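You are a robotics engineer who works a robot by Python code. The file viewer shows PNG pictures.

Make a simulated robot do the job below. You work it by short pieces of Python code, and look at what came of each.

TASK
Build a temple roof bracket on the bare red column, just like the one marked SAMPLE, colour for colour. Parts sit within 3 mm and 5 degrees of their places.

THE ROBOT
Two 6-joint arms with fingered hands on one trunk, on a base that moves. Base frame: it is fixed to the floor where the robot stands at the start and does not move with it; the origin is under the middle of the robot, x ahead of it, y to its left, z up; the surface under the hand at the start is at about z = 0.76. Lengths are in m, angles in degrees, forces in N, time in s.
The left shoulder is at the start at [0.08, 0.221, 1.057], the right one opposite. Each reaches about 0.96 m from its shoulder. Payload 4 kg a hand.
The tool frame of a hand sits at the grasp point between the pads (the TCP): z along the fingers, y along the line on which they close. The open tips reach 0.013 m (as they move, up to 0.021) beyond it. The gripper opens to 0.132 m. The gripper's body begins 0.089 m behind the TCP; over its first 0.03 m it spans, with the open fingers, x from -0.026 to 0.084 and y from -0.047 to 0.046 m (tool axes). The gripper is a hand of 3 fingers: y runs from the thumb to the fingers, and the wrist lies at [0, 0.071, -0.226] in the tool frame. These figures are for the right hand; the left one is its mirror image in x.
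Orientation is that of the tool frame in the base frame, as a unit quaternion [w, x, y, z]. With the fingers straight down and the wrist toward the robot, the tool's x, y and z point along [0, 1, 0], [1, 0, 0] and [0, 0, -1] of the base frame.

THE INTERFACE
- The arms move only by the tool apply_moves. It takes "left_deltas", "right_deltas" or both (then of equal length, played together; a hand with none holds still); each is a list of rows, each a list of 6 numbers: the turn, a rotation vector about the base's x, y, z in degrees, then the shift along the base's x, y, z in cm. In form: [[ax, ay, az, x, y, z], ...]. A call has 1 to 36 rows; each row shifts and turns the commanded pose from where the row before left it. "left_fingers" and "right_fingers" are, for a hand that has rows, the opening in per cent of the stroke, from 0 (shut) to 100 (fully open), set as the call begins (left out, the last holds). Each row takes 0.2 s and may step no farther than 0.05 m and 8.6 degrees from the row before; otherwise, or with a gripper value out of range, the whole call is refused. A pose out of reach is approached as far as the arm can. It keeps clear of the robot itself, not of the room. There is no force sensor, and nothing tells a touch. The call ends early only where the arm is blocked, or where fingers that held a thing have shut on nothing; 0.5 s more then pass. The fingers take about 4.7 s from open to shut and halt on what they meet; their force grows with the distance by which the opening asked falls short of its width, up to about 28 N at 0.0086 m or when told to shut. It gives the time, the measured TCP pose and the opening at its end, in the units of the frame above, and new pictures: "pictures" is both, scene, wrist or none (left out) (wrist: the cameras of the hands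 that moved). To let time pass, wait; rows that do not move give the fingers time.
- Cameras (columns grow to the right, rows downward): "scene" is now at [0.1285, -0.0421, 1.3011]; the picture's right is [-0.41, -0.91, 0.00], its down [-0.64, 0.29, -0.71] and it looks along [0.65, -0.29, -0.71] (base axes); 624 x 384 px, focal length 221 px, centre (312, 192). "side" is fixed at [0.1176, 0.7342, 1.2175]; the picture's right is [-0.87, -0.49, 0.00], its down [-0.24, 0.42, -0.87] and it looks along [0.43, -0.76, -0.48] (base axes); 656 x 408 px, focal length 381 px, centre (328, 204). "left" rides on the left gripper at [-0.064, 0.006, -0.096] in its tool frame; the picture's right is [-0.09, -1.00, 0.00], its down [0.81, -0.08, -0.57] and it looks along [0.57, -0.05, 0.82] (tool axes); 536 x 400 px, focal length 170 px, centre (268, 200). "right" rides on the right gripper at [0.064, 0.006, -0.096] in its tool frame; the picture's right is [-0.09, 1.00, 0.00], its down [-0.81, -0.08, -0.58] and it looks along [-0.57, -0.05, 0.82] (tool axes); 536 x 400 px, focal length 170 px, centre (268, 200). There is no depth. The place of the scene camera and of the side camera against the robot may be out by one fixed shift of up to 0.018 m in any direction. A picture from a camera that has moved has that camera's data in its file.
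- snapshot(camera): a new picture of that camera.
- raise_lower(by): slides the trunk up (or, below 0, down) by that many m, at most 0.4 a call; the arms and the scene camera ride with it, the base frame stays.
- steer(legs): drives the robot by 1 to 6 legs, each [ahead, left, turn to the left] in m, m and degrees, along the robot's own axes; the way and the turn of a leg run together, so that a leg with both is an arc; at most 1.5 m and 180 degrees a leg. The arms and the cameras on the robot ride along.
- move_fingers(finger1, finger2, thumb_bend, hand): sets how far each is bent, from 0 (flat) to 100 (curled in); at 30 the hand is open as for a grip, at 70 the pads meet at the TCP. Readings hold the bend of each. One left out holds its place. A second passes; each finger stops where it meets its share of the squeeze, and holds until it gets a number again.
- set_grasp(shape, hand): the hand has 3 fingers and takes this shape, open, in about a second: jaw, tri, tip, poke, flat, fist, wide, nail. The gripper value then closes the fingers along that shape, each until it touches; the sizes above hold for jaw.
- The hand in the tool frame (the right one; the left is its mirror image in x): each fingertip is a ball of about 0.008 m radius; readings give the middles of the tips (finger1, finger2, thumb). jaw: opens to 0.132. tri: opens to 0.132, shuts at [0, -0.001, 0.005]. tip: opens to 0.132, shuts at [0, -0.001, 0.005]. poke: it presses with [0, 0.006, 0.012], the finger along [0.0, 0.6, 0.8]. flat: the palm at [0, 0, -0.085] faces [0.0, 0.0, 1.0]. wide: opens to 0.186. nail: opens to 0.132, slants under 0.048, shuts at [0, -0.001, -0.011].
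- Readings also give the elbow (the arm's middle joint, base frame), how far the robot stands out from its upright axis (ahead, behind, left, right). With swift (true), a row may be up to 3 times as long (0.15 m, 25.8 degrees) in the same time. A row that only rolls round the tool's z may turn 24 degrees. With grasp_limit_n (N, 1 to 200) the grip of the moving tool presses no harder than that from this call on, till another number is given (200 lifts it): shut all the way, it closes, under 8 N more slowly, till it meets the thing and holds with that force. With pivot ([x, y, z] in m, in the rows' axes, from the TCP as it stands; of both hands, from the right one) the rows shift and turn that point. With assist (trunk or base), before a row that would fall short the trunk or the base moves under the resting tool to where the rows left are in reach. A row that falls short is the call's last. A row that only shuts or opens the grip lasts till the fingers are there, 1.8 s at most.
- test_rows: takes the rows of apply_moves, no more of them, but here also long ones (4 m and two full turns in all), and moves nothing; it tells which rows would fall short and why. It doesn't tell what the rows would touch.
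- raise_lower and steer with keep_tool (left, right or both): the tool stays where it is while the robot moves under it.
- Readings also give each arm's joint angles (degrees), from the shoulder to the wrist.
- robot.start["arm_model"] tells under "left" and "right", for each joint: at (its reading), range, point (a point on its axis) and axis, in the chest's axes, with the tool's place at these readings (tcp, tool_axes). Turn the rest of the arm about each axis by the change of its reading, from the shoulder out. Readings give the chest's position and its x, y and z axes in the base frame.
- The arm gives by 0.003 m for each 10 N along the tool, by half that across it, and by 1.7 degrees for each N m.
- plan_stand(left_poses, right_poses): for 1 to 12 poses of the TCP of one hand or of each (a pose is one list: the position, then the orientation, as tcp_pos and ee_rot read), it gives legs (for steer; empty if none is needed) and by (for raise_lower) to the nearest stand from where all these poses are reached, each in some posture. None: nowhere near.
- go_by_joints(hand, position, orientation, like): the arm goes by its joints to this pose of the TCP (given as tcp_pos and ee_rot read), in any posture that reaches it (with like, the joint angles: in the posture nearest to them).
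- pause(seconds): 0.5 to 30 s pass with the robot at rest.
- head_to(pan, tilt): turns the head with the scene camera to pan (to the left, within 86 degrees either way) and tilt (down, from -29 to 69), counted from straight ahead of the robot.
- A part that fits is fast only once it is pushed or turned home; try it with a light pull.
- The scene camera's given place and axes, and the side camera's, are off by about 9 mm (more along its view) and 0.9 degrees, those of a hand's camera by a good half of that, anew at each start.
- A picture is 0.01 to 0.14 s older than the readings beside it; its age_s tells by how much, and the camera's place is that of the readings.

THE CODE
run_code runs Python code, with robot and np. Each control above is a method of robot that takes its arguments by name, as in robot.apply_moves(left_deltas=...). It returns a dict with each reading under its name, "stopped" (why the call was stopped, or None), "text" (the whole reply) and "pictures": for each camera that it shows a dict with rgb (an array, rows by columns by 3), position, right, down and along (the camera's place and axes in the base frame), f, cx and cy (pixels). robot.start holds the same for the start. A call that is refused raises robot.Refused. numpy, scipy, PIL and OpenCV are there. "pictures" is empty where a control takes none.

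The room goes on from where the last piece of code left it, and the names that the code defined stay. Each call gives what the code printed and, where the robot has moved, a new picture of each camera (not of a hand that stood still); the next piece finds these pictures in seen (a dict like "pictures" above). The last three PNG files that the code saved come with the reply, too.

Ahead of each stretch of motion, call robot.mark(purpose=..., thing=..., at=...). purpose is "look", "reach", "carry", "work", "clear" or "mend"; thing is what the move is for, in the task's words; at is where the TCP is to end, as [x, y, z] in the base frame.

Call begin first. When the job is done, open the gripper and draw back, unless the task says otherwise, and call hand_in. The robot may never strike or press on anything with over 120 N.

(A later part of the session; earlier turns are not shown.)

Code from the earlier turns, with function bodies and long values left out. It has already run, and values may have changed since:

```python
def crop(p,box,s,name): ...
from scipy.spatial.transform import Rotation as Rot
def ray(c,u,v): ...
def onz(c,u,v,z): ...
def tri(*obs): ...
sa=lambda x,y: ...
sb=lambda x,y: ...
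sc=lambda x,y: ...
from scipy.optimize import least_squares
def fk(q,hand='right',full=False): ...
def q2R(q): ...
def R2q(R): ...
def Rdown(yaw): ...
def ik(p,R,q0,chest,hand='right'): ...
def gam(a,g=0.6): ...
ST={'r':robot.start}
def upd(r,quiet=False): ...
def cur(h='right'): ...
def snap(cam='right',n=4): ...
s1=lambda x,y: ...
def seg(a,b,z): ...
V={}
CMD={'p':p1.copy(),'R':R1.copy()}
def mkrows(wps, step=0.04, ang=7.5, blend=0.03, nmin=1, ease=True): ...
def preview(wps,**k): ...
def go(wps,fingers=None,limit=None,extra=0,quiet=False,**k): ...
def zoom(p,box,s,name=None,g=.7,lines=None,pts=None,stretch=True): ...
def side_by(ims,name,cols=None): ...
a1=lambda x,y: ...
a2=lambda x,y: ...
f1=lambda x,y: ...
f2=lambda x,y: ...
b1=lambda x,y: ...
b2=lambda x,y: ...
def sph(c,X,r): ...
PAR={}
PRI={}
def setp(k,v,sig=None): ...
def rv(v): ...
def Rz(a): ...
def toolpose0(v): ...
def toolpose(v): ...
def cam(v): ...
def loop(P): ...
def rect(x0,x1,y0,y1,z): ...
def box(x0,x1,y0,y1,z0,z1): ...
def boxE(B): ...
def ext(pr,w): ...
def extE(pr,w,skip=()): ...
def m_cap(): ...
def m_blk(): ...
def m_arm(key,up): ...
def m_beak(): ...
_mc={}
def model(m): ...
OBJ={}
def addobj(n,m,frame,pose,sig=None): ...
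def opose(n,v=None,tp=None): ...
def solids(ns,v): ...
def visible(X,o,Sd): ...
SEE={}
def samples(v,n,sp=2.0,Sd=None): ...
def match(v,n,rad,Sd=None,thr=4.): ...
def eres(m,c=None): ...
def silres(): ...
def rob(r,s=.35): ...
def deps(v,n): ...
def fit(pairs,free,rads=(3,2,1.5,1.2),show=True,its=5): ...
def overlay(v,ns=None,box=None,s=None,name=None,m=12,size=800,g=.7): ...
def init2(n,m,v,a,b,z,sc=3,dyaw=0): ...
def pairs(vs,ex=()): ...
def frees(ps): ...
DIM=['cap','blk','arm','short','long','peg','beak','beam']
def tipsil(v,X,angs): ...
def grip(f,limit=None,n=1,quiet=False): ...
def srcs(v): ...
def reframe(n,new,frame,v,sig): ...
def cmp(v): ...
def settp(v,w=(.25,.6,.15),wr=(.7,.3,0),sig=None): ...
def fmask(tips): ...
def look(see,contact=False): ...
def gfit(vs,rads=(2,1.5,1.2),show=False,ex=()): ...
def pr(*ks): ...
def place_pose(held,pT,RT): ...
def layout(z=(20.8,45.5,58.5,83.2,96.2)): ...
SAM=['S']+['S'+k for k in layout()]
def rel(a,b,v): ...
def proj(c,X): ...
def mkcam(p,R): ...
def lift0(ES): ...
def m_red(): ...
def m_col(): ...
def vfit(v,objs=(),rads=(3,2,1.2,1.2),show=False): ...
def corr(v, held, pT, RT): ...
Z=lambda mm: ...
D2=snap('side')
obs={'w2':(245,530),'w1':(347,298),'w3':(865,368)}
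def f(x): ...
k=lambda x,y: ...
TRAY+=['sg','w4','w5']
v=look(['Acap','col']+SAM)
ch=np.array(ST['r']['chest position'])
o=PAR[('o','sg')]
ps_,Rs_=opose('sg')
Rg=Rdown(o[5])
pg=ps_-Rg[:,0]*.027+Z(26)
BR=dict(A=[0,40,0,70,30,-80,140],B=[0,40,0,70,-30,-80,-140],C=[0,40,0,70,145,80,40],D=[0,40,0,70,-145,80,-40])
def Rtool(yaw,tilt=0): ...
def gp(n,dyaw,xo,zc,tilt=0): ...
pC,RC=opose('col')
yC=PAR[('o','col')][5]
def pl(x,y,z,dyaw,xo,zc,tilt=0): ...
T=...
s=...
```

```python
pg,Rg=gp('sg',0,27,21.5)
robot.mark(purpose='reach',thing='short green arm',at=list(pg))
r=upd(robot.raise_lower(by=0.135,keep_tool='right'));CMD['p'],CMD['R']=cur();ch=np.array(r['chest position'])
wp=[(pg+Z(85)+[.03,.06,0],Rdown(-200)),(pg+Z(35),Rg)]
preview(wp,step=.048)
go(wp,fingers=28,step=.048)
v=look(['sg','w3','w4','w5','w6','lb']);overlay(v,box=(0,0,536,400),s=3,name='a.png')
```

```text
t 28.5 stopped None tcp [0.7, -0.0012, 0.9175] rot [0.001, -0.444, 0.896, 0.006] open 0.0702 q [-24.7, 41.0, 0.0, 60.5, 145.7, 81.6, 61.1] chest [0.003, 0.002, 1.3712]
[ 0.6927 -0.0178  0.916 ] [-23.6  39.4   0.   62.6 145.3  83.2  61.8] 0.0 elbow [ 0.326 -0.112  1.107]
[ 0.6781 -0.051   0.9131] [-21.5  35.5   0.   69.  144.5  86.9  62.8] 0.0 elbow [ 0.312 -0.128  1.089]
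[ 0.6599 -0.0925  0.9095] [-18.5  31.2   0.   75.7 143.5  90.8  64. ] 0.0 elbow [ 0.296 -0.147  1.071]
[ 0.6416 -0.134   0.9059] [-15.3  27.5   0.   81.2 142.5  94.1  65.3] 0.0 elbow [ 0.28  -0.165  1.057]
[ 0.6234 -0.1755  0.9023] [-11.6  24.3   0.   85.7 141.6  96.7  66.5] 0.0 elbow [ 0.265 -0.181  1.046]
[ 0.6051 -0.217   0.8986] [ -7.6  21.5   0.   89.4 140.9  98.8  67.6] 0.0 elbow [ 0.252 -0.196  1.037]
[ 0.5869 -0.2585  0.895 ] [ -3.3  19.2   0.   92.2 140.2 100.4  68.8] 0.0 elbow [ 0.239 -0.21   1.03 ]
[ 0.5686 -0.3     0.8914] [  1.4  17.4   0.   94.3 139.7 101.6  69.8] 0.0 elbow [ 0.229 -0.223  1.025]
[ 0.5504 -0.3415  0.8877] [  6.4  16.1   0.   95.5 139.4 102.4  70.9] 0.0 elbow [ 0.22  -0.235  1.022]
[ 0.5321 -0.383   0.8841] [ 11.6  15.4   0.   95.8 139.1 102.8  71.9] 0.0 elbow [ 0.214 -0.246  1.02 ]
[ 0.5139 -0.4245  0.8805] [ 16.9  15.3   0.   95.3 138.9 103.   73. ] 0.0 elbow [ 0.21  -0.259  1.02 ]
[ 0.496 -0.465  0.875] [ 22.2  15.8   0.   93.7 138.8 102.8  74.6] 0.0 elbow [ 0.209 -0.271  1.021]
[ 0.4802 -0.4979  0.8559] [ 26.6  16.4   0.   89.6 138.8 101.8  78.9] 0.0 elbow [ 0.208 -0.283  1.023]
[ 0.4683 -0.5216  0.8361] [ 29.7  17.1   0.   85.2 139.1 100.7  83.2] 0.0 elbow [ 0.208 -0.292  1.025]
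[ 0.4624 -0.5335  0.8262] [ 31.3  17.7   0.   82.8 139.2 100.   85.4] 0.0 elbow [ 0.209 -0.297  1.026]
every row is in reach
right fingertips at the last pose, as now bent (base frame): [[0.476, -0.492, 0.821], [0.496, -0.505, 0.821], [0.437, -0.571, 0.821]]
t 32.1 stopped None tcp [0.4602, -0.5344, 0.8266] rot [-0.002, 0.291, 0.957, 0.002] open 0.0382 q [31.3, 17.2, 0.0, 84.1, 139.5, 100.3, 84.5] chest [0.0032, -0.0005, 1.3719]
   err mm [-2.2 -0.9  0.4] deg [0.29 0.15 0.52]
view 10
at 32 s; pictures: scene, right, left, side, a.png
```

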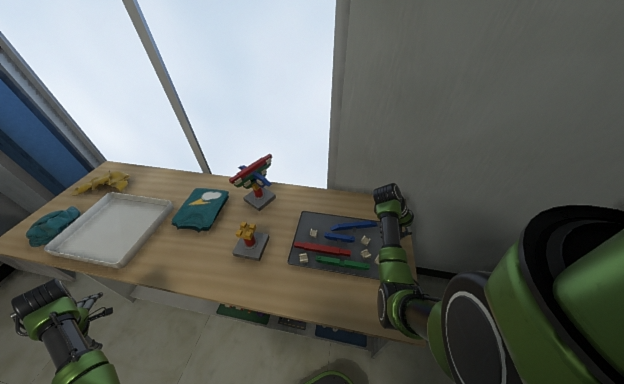

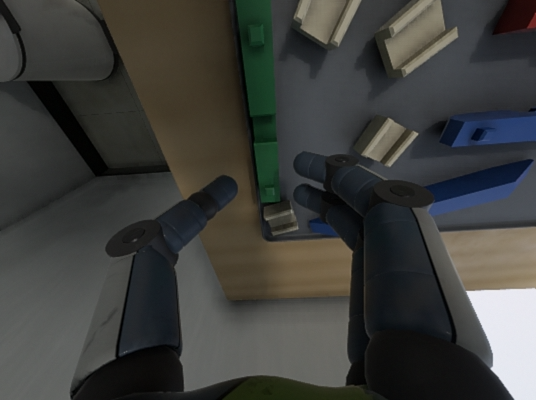

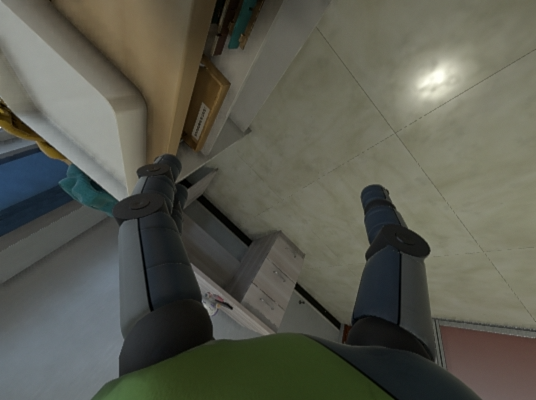

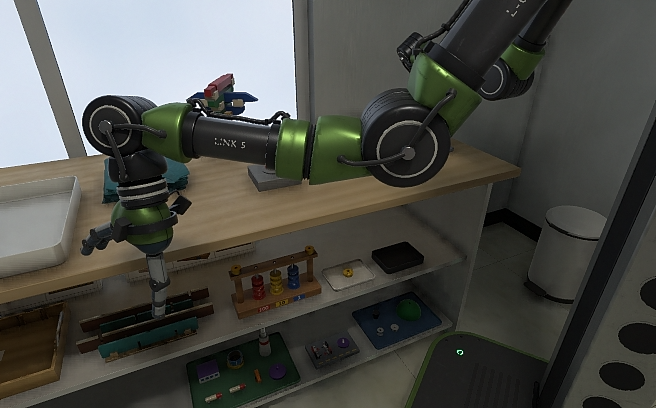

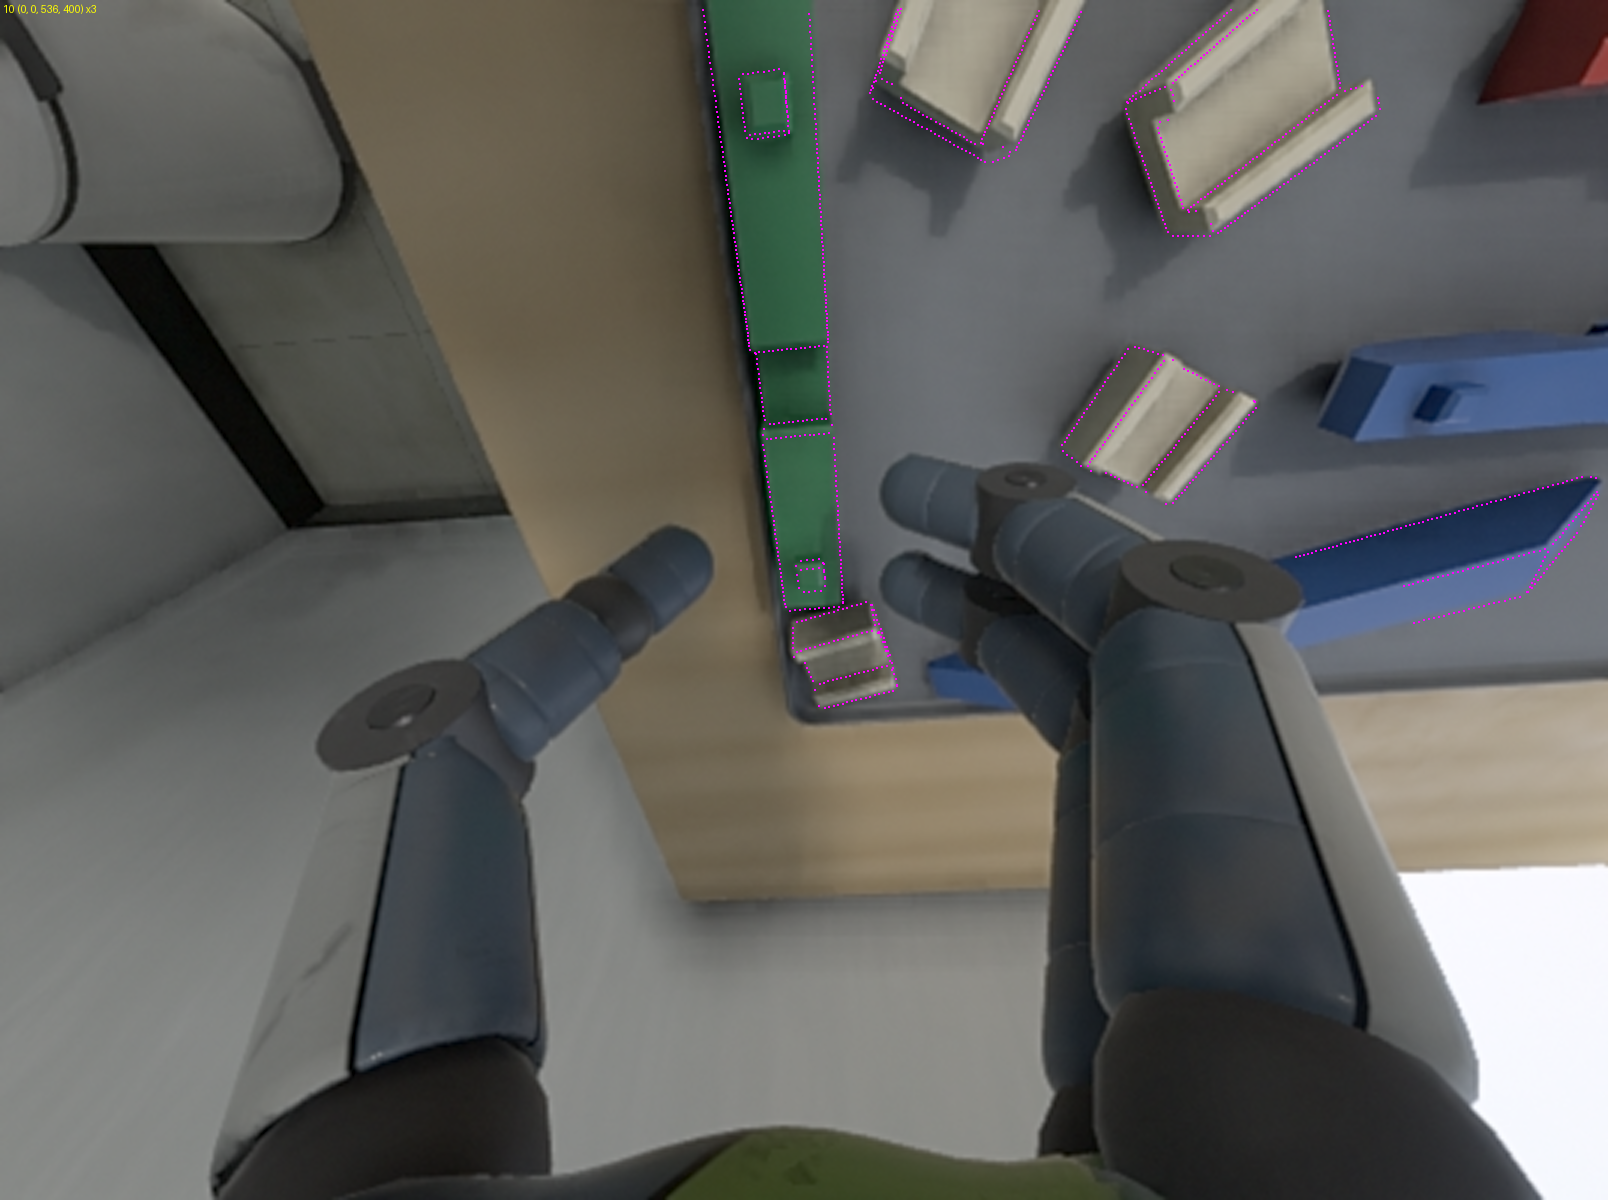

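```python
def look(see,contact=False):
    v=max(k for k in V if isinstance(k,int))+1;V[v]=snap();SEE[v]=list(see);r=V[v]['read']
    V[v]['cmd']=(CMD['p'].copy(),CMD['R'].copy());settp(v,w=(.4,.6,0));V[v]['mask']=fmask(r['right_fingertips'])
    print('view',v);return v
VSIG=[.45,.45,.45,.06,.06,.06]
SEE[10]+=['sb','red'];settp(10,w=(.4,.6,0))
def m_arm(key,up):
    w,H,n,hn,he,cut=PAR['arm'];L,px=PAR[key];pw,ph,pc,nc=PAR['peg']
    if up: pr=[(-L+cut,0),(L-cut,0),(L,he),(L,H),(n+nc,H),(n,H-nc),(n,hn),(-n,hn),(-n,H-nc),(-n-nc,H),(-L,H),(-L,he)];sk=(1,11)
    else: pr=[(-L+cut,0),(-n,0),(-n,hn),(n,hn),(n,0),(L-cut,0),(L,he),(L,H),(-L,H),(-L,he)];sk=(5,9)
    E=extE(pr,w,sk);Sd=[box(-n,n,-w,w,*((0,hn) if up else (hn,H)))]
    for i in(-1,1):
        Sd.append(ext([(i*n,0),(i*(L-cut),0),(i*(L-cut*.3),he*.3),(i*L,he),(i*L,H),(i*(n+nc*up),H),(i*n,H-nc)],w))
        B=box(i*px-pw,i*px+pw,-pw,pw,H,H+ph);T=rect(i*px-pw+pc,i*px+pw-pc,-pw+pc,pw-pc,H+ph+pc);Sd.append(B+T);E+=boxE(B)+loop(T)
    return E,Sd
_arm=m_arm;setp('peg',[4,5,1,1.5],1);_mc.clear()
vfit(10,['sg','w5','w4'])
ALLV=lambda:[k for k in V if isinstance(k,int)]
gfit(ALLV());pr('he','tz',*DIM[1:],'sg','col','Acap');cmp(10);print(PAR['cap'])
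side_by([overlay(10,box=(225,10,295,160),s=7),zoom(V[10],(225,10,295,160),7),zoom(V[10],(435,70,505,220),7)],'b.png')
pg,Rg=gp('sg',0,27,21.5);pg=pg+Rg[:,1]*.0004
def bias(v):
    p,R=toolpose(v);pc,Rc=V[v]['cmd'];return pc-p,Rot.from_matrix(Rc@R.T).as_rotvec()
def biased(p,R,b,k=1): return p+k*b[0],Rot.from_rotvec(k*b[1]).as_matrix()@R
robot.mark(purpose='reach',thing='short green arm',at=list(pg))
go([biased(pg,Rg,bias(10),.5)],step=.02)
v=look(['sg','w3','w4','w6','lb','sb']);vfit(v);cmp(v);reframe('sg','tmp','hand',v,[1]*6);pr('tmp')
```

```text
he [-7.1   0.65  1.23 -0.1  -0.28  0.54]
tz [764.75]
blk [15.13 15.13  9.5  21.71 14.01  4.95]
arm [ 9.13 26.   10.14 12.8  15.   20.  ]
short [65.22 50.63]
long [105.4   90.77]
peg [4.05 4.15 1.2  0.39]
beak [108.03  73.99   5.77]
beam [118.13   9.12  19.8   74.32  13.08  23.78   3.01]
ring [21.47  7.67]
zb [0.46 3.07]
sg [ 439.79 -517.98   -0.      0.     -0.    144.87]
col [ 700.88   -0.33  856.57    0.      0.   -126.89]
Acap [ 0.38 -0.04  0.3  -0.04 -0.43 -0.33]
10 src-fit (cam,read,cmd) [ 0.39  0.68  0.08 -0.04 -0.    0.  ] [-0.87 -0.51 -0.75  0.06 -0.    0.02] [ 1.29  0.36 -1.17 -0.23 -0.16 -0.51]
[29.0652  9.5475 33.5733 21.9999  9.9298]
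t 33.4 stopped None tcp [0.4624, -0.5335, 0.7905] rot [0.0, 0.301, 0.954, 0.0] open 0.0382 q [31.3, 17.3, 0.0, 77.8, 139.9, 96.3, 89.6] chest [0.0031, -0.0004, 1.3719]
   err mm [-0.4 -0.5  0.2] deg [0.11 0.08 0.36]
view 11
11 src-fit (cam,read,cmd) [ 0.77  0.23  0.21  0.04 -0.03 -0.04] [ 0.85  1.18 -0.17 -0.09 -0.06  0.1 ] [ 1.21  1.67 -0.41 -0.21 -0.13 -0.26]
tmp [ 27.35  -1.12 -25.97   0.04   0.1   -0.01]
at 33 s; pictures: scene, right, side, b.png
```

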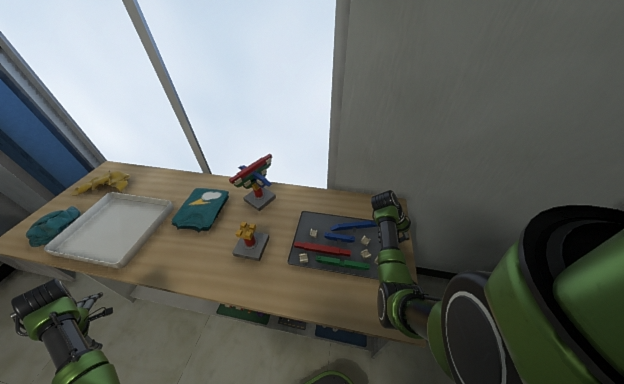

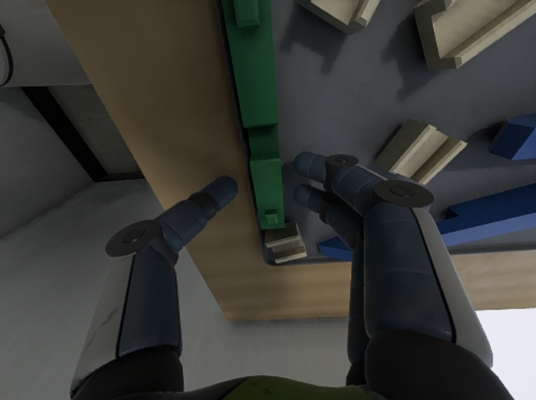

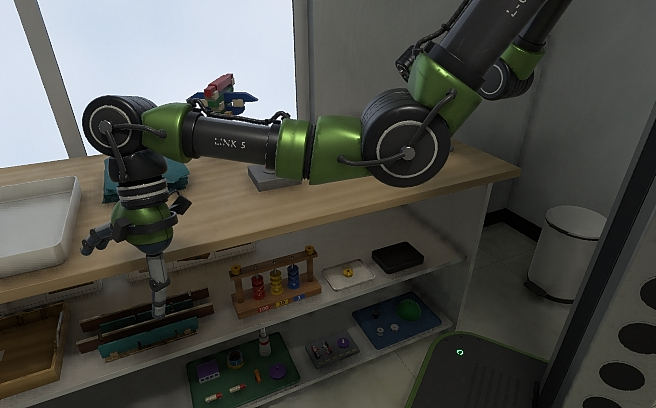

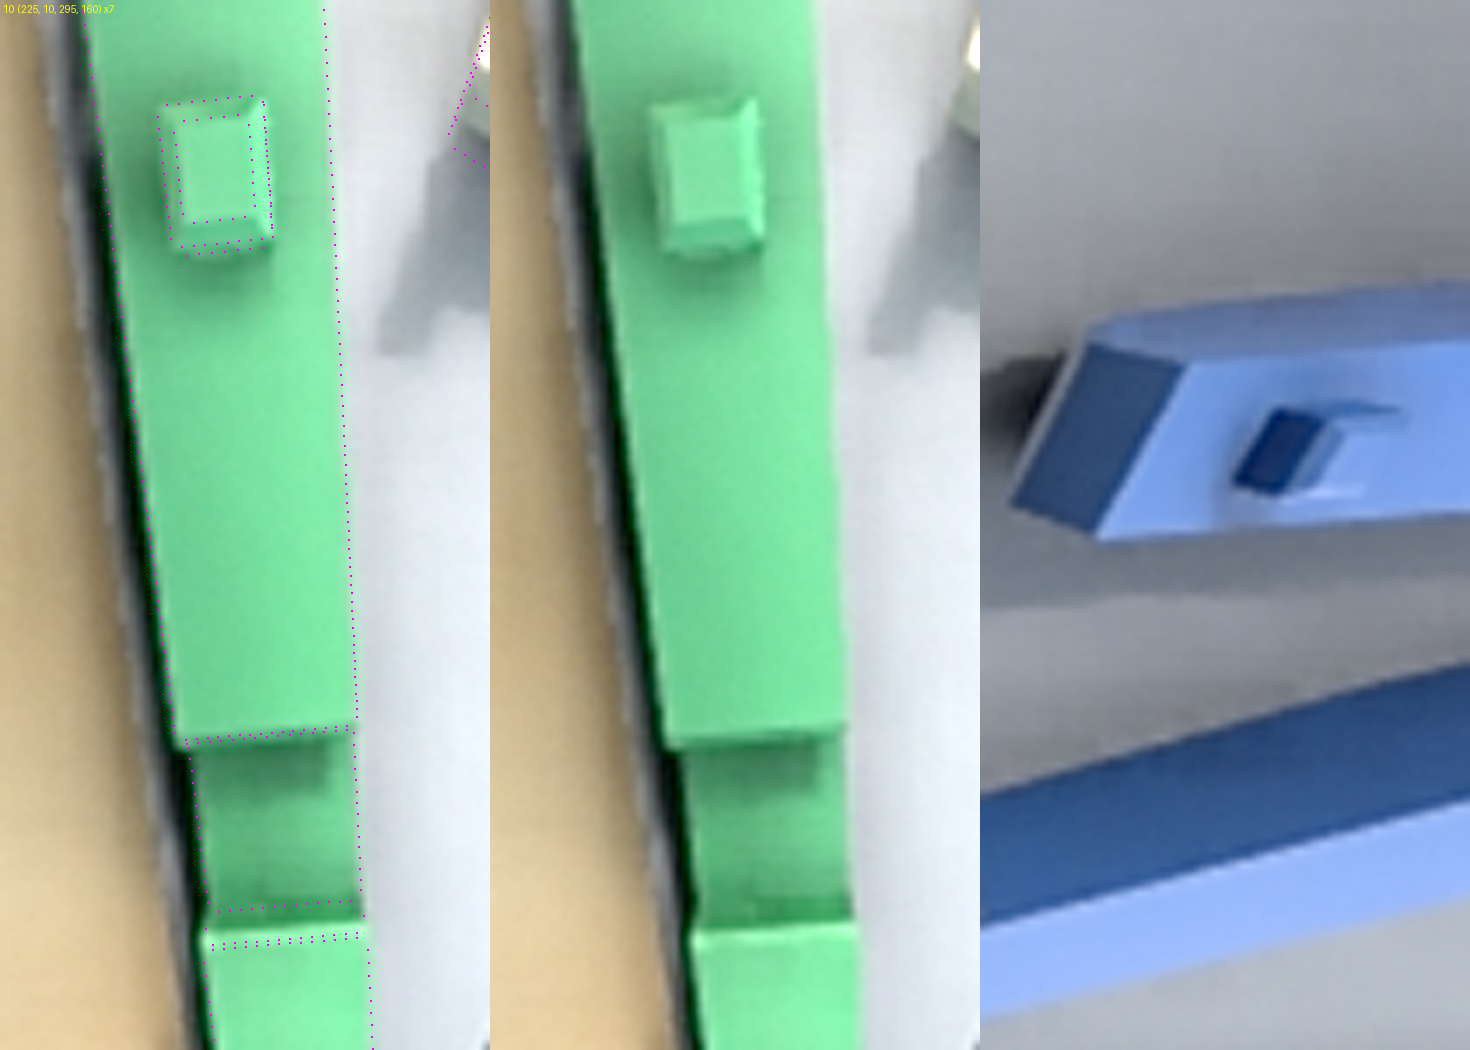

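```python
setp('peg',[4,4.3,1.4,1.5],[.2,.4,.2,.1]);setp('arm',[9.1,26,9.5,13,16,20],[1,.05,.1,1,3,3])
HS=[3,3,2,2,2,3]
grip(0,10)
reframe('sg','sgH','hand',11,HS);PAR[('o','sgH')][1]=.4
def target(parent,x,y,z,yaw):
    p,R=opose(parent);a=np.degrees(np.arctan2(R[1,0],R[0,0]));R=Rz(a);return p+R@np.array([x,y,z])/1000,R@Rz(yaw)
pT,RT=target('Acap',0,0,21.8,0);pp,Rp=place_pose('sgH',pT,RT)
robot.mark(purpose='carry',thing='short green arm',at=list(pp))
go([(CMD['p']+Z(70),None),(pp+Z(45)+[-.03,-.06,0],Rp),(pp+Z(19),Rp)],step=.048,blend=.04)
v=look(['sgH','Acap','col']+SAM);vfit(v,['sgH']);cmp(v);print(rel('sgH','Acap',v));pr('sgH');overlay(v,box=(0,0,536,400),s=3,name='a.png')
```

```text
t 35.2 stopped None tcp [0.4627, -0.5332, 0.7904] rot [0.0, 0.301, 0.954, 0.0] open 0.0157 q [31.3, 17.3, 0.0, 77.8, 139.9, 96.3, 89.7] chest [0.0032, -0.0005, 1.3719]
   tips [[0.0113, 0.0153, 0.0047], [-0.0118, 0.0133, 0.005], [0.0003, -0.0163, 0.0034]] [66.0, 67.0, 65.0]
t 39.2 stopped None tcp [0.7164, 0.0226, 0.9228] rot [-0.001, -0.448, 0.894, 0.0] open 0.0157 q [-26.3, 46.8, 0.0, 51.1, 144.4, 79.4, 64.0] chest [0.0048, 0.0017, 1.372]
   err mm [-0.5  1.2 -0.8] deg [0.   0.01 0.45]
view 12
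12 src-fit (cam,read,cmd) [ 1.29 -0.74  0.28  0.05  0.01 -0.05] [-0.4  -0.43 -0.78  0.06 -0.13  0.05] [ 0.09 -1.6   0.01  0.06 -0.14 -0.4 ]
[-1.07 -0.43 40.39  0.79  0.77 -1.82]
sgH [ 27.14   0.87 -26.44   0.88   0.58  -2.22]
at 39 s; pictures: scene, right, side, a.png
```

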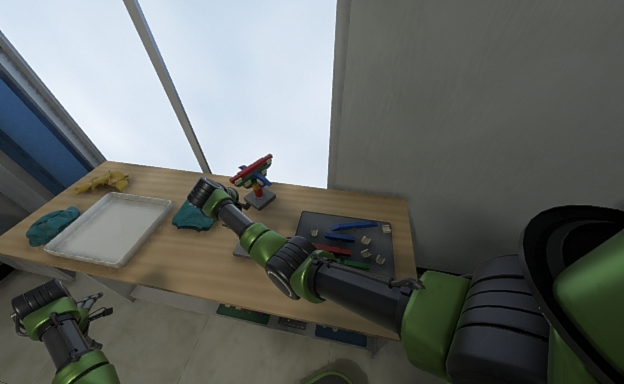

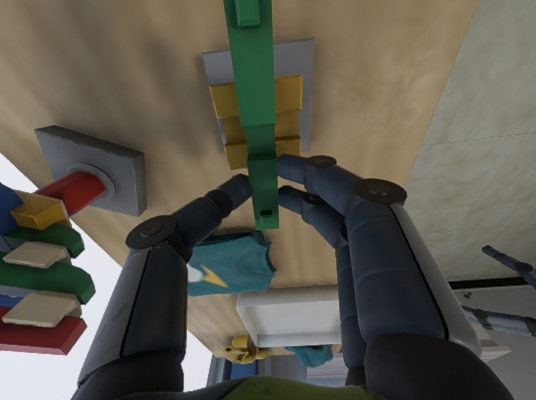

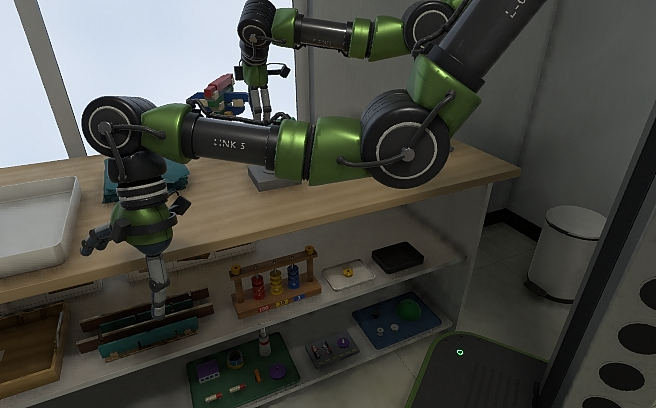

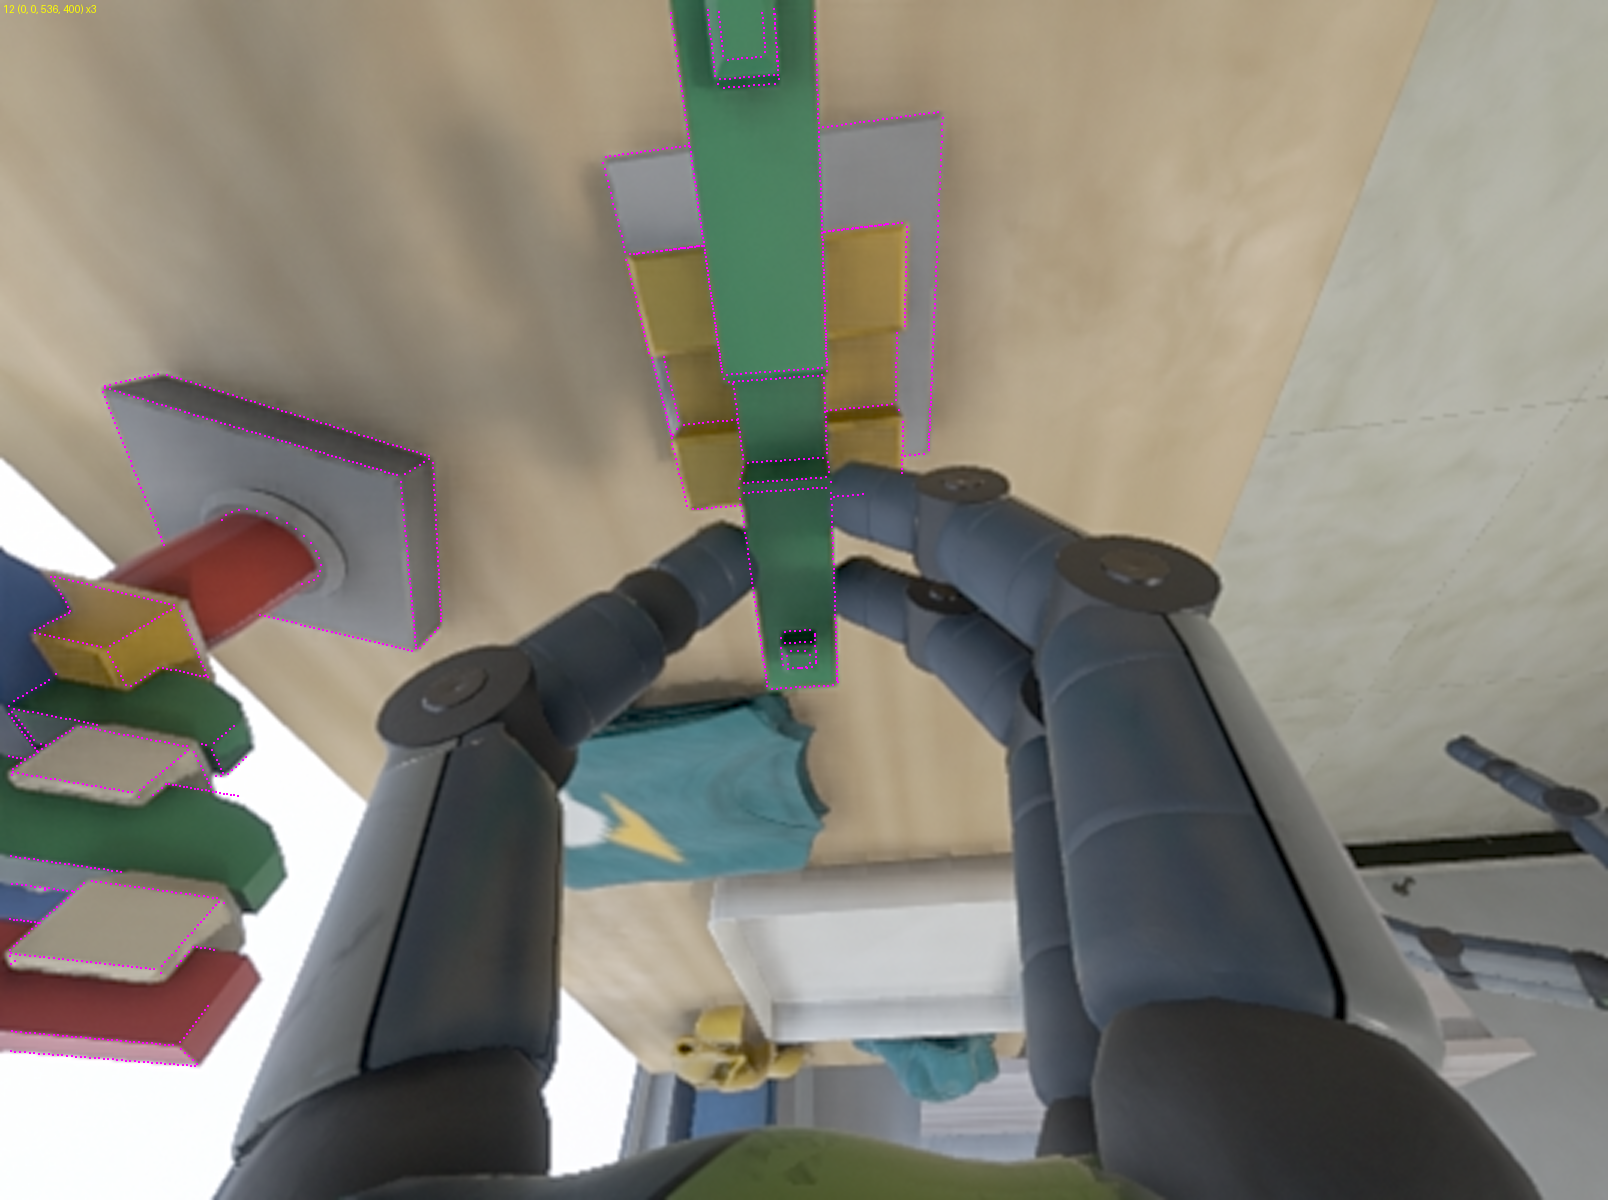

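```python
def status(held,parent,see,objs=None,show=True):
    v=look([held]+see);vfit(v,[held]+(objs or []));b=bias(v);print('rel',rel(held,parent,v),'inhand',np.round(PAR[('o',held)],2),'bias',np.round(b[0]*1000,1),np.round(np.degrees(b[1]),2));return v
pp,Rp=corr(12,'sgH',pT,RT)
go([(pp+Z(13),Rp),(pp+Z(4),Rp)],step=.004,ang=1.5,blend=0,ease=False)
v=status('sgH','Acap',['Acap','col']+SAM)
```

```text
t 41.1 stopped None tcp [0.7155, 0.0206, 0.9093] rot [-0.004, -0.46, 0.888, 0.004] open 0.0157 q [-25.8, 46.2, 0.0, 49.7, 145.2, 77.0, 63.3] chest [0.0048, 0.0018, 1.372]
   err mm [-0.5  0.1  0.4] deg [ 0.06 -0.3   0.17]
view 13
rel [ 1.23  0.63 25.41  0.03  0.85 -0.42] inhand [ 27.06   0.67 -26.53   0.66   0.76  -2.4 ] bias [ 0.1 -0.1  0.2] [-0.01  0.19 -0.16]
at 41 s; pictures: scene, right, side
```

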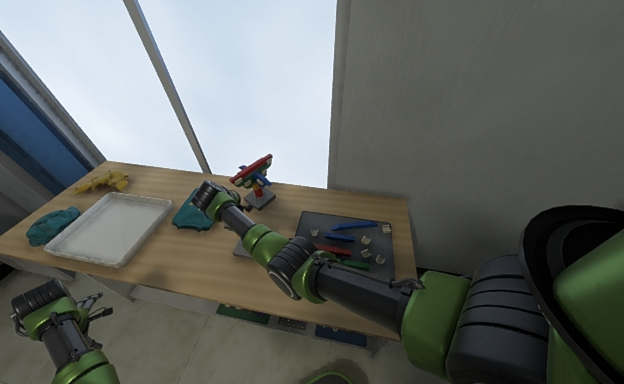

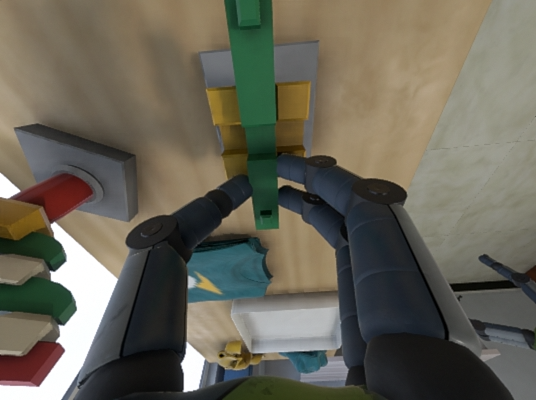

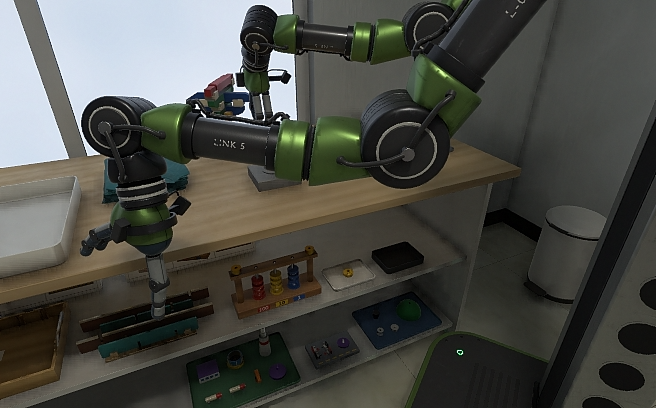

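```python
addobj('Acap','cap','col',[.3,0,0,0,0,-.3],[1,1,.2,.05,.05,2])
gfit(ALLV(),rads=(1.5,1.2));pr('he','col','Acap','sgH','short','peg','arm');print(rel('sgH','Acap',12),rel('sgH','Acap',13))
pT,RT=target('Acap',0,0,22,0);pp,Rp=corr(13,'sgH',pT,RT)
go([(pp+Z(2),Rp),(pp+Z(0),Rp)],step=.003,ang=1.5,blend=0,ease=False)
v=status('sgH','Acap',['Acap','col']+SAM)
overlay(v,box=(180,0,350,240),s=5,name='a.png')
```

```text
he [-7.18  0.58  1.24 -0.12 -0.25  0.54]
col [ 700.93   -0.52  856.78   -0.      0.   -126.88]
Acap [ 0.2  -0.06  0.08  0.   -0.01 -0.52]
sgH [ 27.28   0.8  -26.08   0.83   0.66  -2.27]
short [65.15 50.27]
peg [4.1  5.37 1.37 1.27]
arm [ 9.1  25.99  9.35 12.9  16.   20.  ]
[-1.01 -0.57 40.74  0.73  0.48 -1.7 ] [ 1.46  0.72 25.86  0.17  0.38 -0.12]
t 41.9 stopped None tcp [0.7153, 0.0221, 0.9055] rot [-0.011, -0.46, 0.888, 0.004] open 0.016 q [-25.9, 47.3, 0.0, 47.3, 145.1, 76.6, 63.7] chest [0.0048, 0.0017, 1.3721]
   err mm [-1.2 -0.1  0.7] deg [-0.12  0.05  0.06]
view 14
rel [ 0.87  0.11 22.67 -0.12 -0.23 -0.11] inhand [ 27.27   0.87 -26.13   0.88   0.73  -2.26] bias [ 0.5  0.8 -0.4] [ 0.1  -0.1  -0.03]
at 42 s; pictures: scene, right, side, a.png
```

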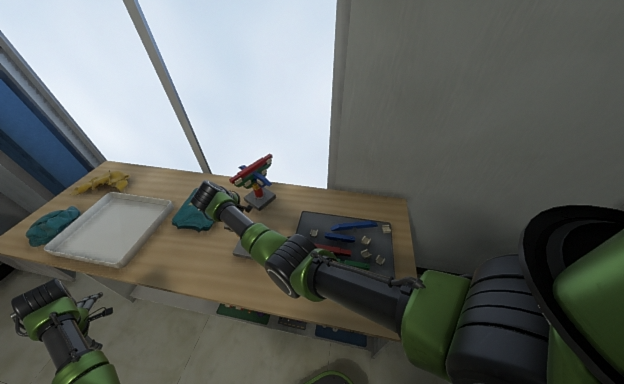

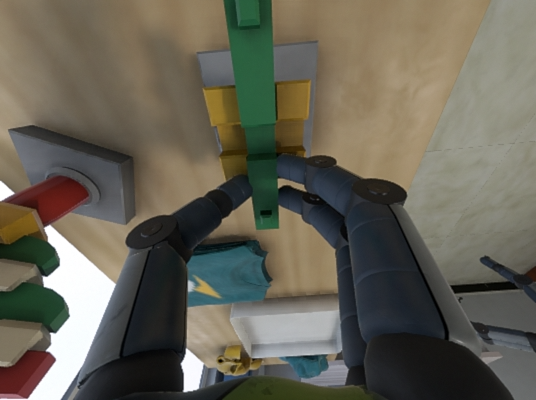

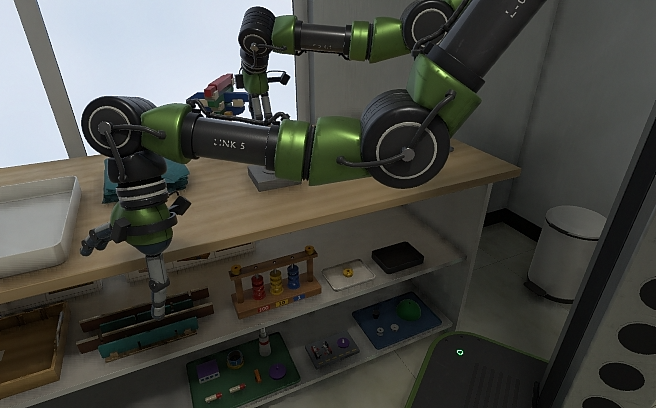

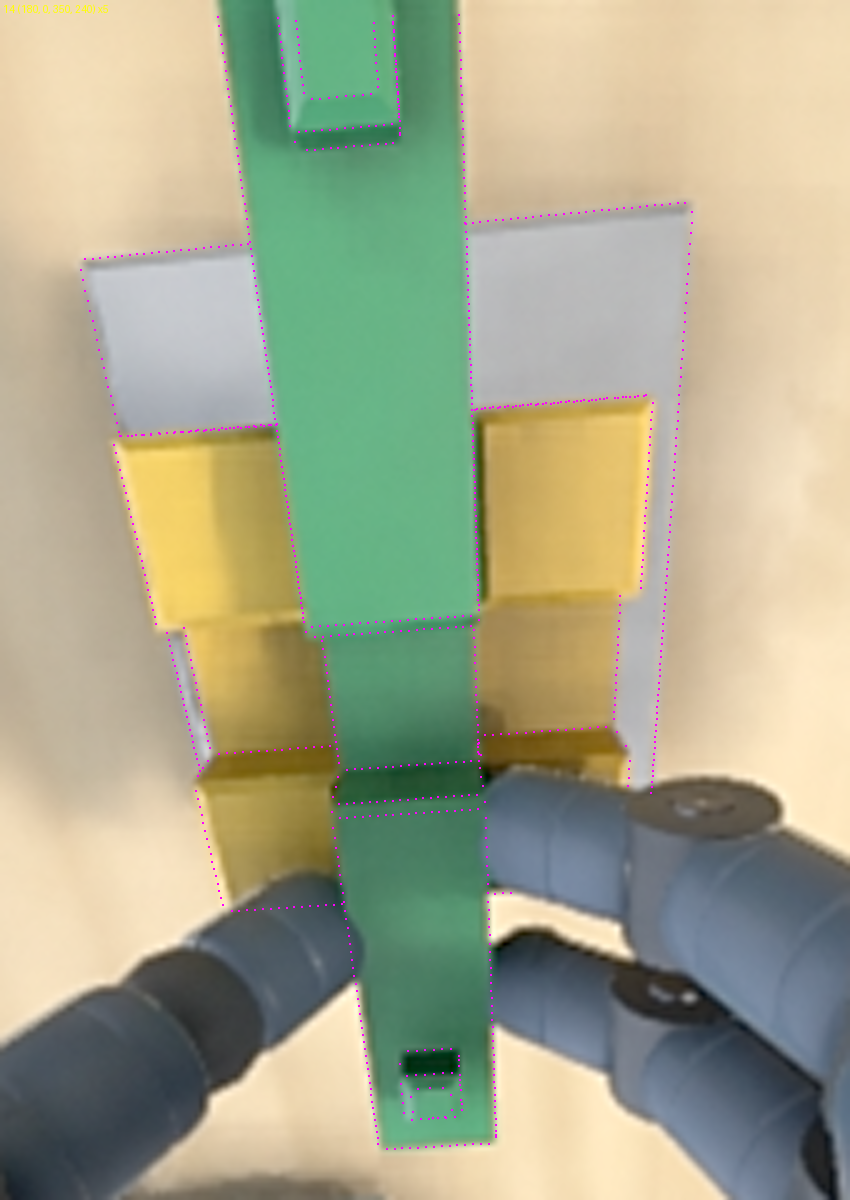

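```python
pp,Rp=corr(14,'sgH',pT,RT)
go([(pp,CMD['R'])],ease=False)
v=status('sgH','Acap',['Acap','col']+SAM)
```

```text
t 42.4 stopped None tcp [0.7156, 0.0225, 0.9053] rot [-0.011, -0.46, 0.888, 0.004] open 0.016 q [-26.0, 47.4, 0.0, 47.1, 145.1, 76.5, 63.8] chest [0.0047, 0.0016, 1.3721]
   err mm [-1.2 -0.4  1. ] deg [-0.12  0.05  0.06]
view 15
rel [ 0.66  0.08 22.44 -0.06 -0.16 -0.06] inhand [ 27.27   0.87 -26.13   0.87   0.73  -2.26] bias [ 0.8  1.3 -0.7] [ 0.1  -0.   -0.08]
at 42 s; pictures: scene, side
```

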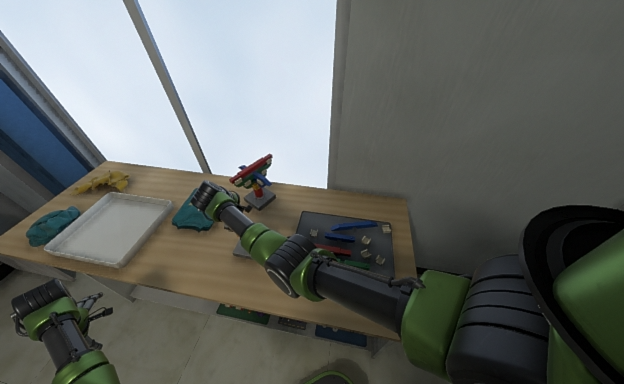

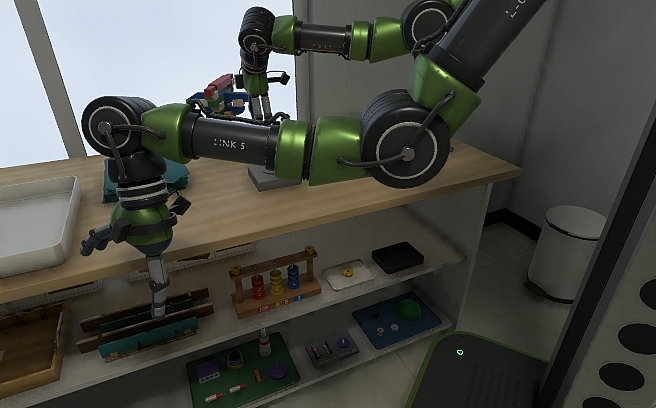

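```python
AS=[2,2,1.5,.7,.7,2]
robot.mark(purpose='clear',thing='short green arm',at=list(CMD['p']+Z(35)))
grip(26)
go([(CMD['p']+Z(35),None)],step=.025)
addobj('Asg','sg','col',[.6,0,22,0,0,-.5],AS)
BUILT=['col','Acap','Asg']
v=look(BUILT+SAM);vfit(v,['Acap','Asg']);pr('Acap','Asg');print(bias(v))
overlay(v,BUILT,name='a.png')
pg,Rg=gp('sb',0,31,21.5)
preview([(pg+Z(110)+[.04,.1,0],Rg),(pg+Z(35),Rg)],step=.048)
# preview of the wrist turn with the blue arm
ch=np.array(ST['r']['chest position'])
qa,e=ik(pg+Z(150),Rg,BR['C'],ch);print(qa,e)
p2,R2=pl(0,0,22,90,31,21.5);qb,e=ik(p2+Z(70)+[-.05,-.12,0],R2,BR['A'],ch);print(qb,e)
for s in np.linspace(0,1,9):
    p,R=fk(qa+(qb-qa)*s);print(p+ch,R[:,2],R[:,0])
```

```text
t 44.1 stopped None tcp [0.7161, 0.0221, 0.9049] rot [-0.011, -0.46, 0.888, 0.004] open 0.0309 q [-26.0, 47.4, 0.0, 46.9, 145.1, 76.4, 63.9] chest [0.005, 0.0015, 1.372]
   tips [[0.0132, 0.0192, 0.004], [-0.0118, 0.0176, 0.0044], [0.0, -0.0222, 0.0017]] [64.0, 64.0, 60.0]
t 45.5 stopped None tcp [0.7163, 0.0228, 0.939] rot [-0.011, -0.46, 0.888, 0.004] open 0.0326 q [-26.0, 47.3, 0.0, 52.8, 145.7, 81.2, 60.6] chest [0.0049, 0.0017, 1.372]
   err mm [-0.5 -0.1 -0.3] deg [-0.12  0.05  0.06]
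view 16
Acap [-0.11 -0.24 -0.    0.   -0.01  2.45]
Asg [ 0.66 -0.37 21.96  0.47 -0.15 -1.78]
(array([0.001 , 0.0005, 0.0005]), array([ 0.0019, -0.0029, -0.0003]))
[0.7106 0.0051 0.9366] [-24.8  44.7   0.   56.3 146.2  81.5  58.9] 0.0 elbow [ 0.346 -0.098  1.134]
[ 0.6984 -0.0307  0.9312] [-22.2  39.3   0.   65.2 147.3  82.9  55. ] 0.0 elbow [ 0.33  -0.118  1.107]
[ 0.6831 -0.0754  0.9244] [-18.7  33.6   0.   74.  148.7  83.5  50.5] 0.0 elbow [ 0.309 -0.143  1.082]
[ 0.6677 -0.1201  0.9176] [-14.8  28.7   0.   81.1 150.4  83.2  46.3] 0.0 elbow [ 0.289 -0.165  1.062]
[ 0.6524 -0.1648  0.9108] [-10.5  24.5   0.   86.7 152.4  82.3  42.1] 0.0 elbow [ 0.269 -0.185  1.047]
[ 0.6371 -0.2094  0.9038] [ -5.8  20.8   0.   91.1 154.8  80.8  37.9] 0.0 elbow [ 0.25  -0.202  1.036]
[ 0.6222 -0.2496  0.886 ] [ -1.2  17.4   0.   93.  157.1  77.6  34.5] 0.0 elbow [ 0.231 -0.216  1.026]
[ 0.6077 -0.286   0.8587] [  3.2  14.4   0.   92.7 159.2  72.9  31.8] 0.0 elbow [ 0.213 -0.227  1.019]
[ 0.596  -0.3151  0.8369] [  6.9  12.5   0.   91.6 161.   68.9  29.3] 0.0 elbow [ 0.2   -0.234  1.015]
[ 0.5902 -0.3297  0.826 ] [  8.8  11.7   0.   90.9 161.9  66.8  28. ] 0.0 elbow [ 0.194 -0.237  1.013]
every row is in reach
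right fingertips at the last pose, as now bent (base frame): [[0.562, -0.325, 0.821], [0.576, -0.306, 0.821], [0.611, -0.345, 0.821]]
[  8.7904  16.3678   0.     104.3154 163.3415  84.155   22.4264] 5.103457364717347e-11
[ -6.9467  25.3368   0.      96.688   27.6712 -91.8418 142.3233] 1.014630187140602e-12
[ 0.5902 -0.3297  0.941 ] [-0. -0. -1.] [-0.5745 -0.8185  0.    ]
[ 0.6761 -0.3705  1.002 ] [ 0.3999 -0.2303 -0.8871] [-0.6584 -0.7455 -0.1033]
[ 0.741  -0.3714  1.0951] [ 0.7223 -0.3518 -0.5955] [-0.5526 -0.8112 -0.191 ]
[ 0.7809 -0.3163  1.1814] [ 0.9236 -0.2576 -0.2839] [-0.304  -0.9433 -0.1331]
[ 0.7959 -0.2197  1.2206] [ 0.99    0.0116 -0.1404] [ 0.0211 -0.9976  0.066 ]
[ 0.7875 -0.121   1.1944] [ 0.9219  0.2903 -0.2568] [ 0.357  -0.894   0.2709]
[ 0.7557 -0.0612  1.1176] [ 0.7228  0.3996 -0.5638] [ 0.6402 -0.6943  0.3288]
[ 0.7007 -0.0594  1.0302] [ 0.4043  0.2721 -0.8732] [ 0.8066 -0.5562  0.2001]
[ 0.6255 -0.1019  0.9749] [ 0.  0. -1.] [ 0.8005 -0.5994  0.    ]
at 45 s; pictures: scene, right, side, a.png
```

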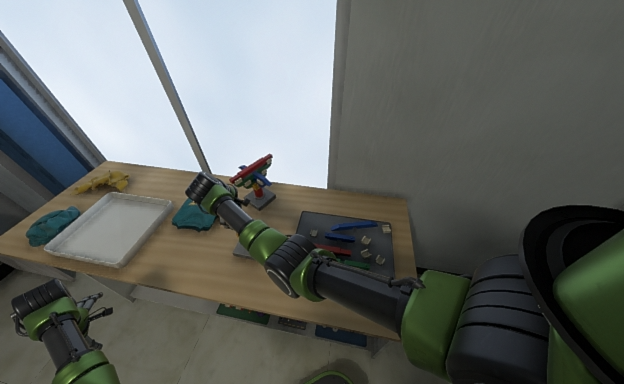

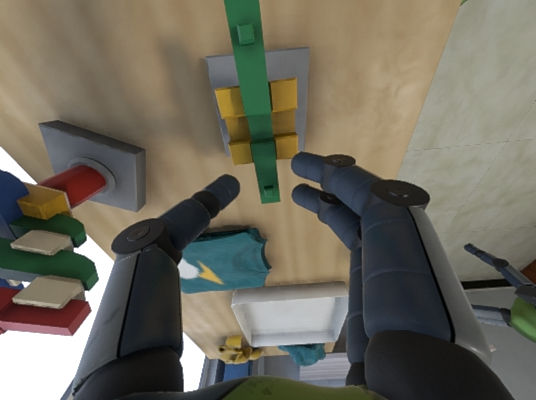

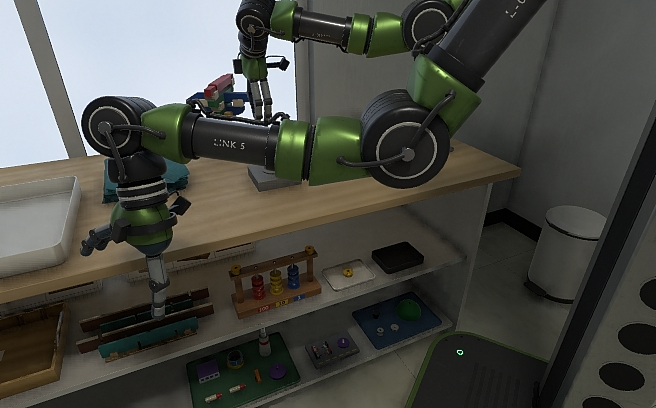

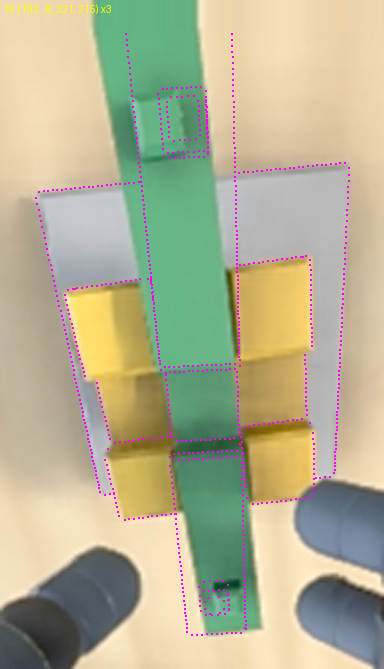

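```python
PAR[('o','Asg')][5]=3.4;PRI[('o','Asg')][0][5]=3;PRI[('o','Acap')][0][5]=2.5
vfit(16,['Acap','Asg']);pr('Acap','Asg')
# freeze the earlier state of the cap for the earlier views
def fork(n,views,pose=None):
    k=n+'_'+str(views[0]);OBJ[k]=OBJ[n];PAR[('o',k)]=np.array(pose if pose is not None else PAR[('o',n)],float);PRI[('o',k)]=(PAR[('o',k)].copy(),PRI[('o',n)][1].copy())
    for v in views: SEE[v]=[k if x==n else x for x in SEE[v]]
    return k
fork('Acap',[9,12,13,14,15],[.2,-.06,0,0,0,-.52])
overlay(16,BUILT,name='a.png',s=5);print(ST['r']['right_fingertips'],ST['r']['right_bend'])
zoom(V[15],(200,130,350,240),9,'b.png')
D3=snap('side');zoom(D2,(245,110,300,160),20,'c.png')
```

```text
Acap [-0.12 -0.24 -0.02  0.   -0.01  2.45]
Asg [ 0.53 -0.25 21.56  0.05  0.3   3.13]
[[0.0116, 0.0255, 0.0052], [-0.0117, 0.0253, 0.0048], [-0.0009, -0.0253, 0.0054]] [60.0, 60.0, 60.0]
at 45 s; pictures: a.png, b.png, c.png
```

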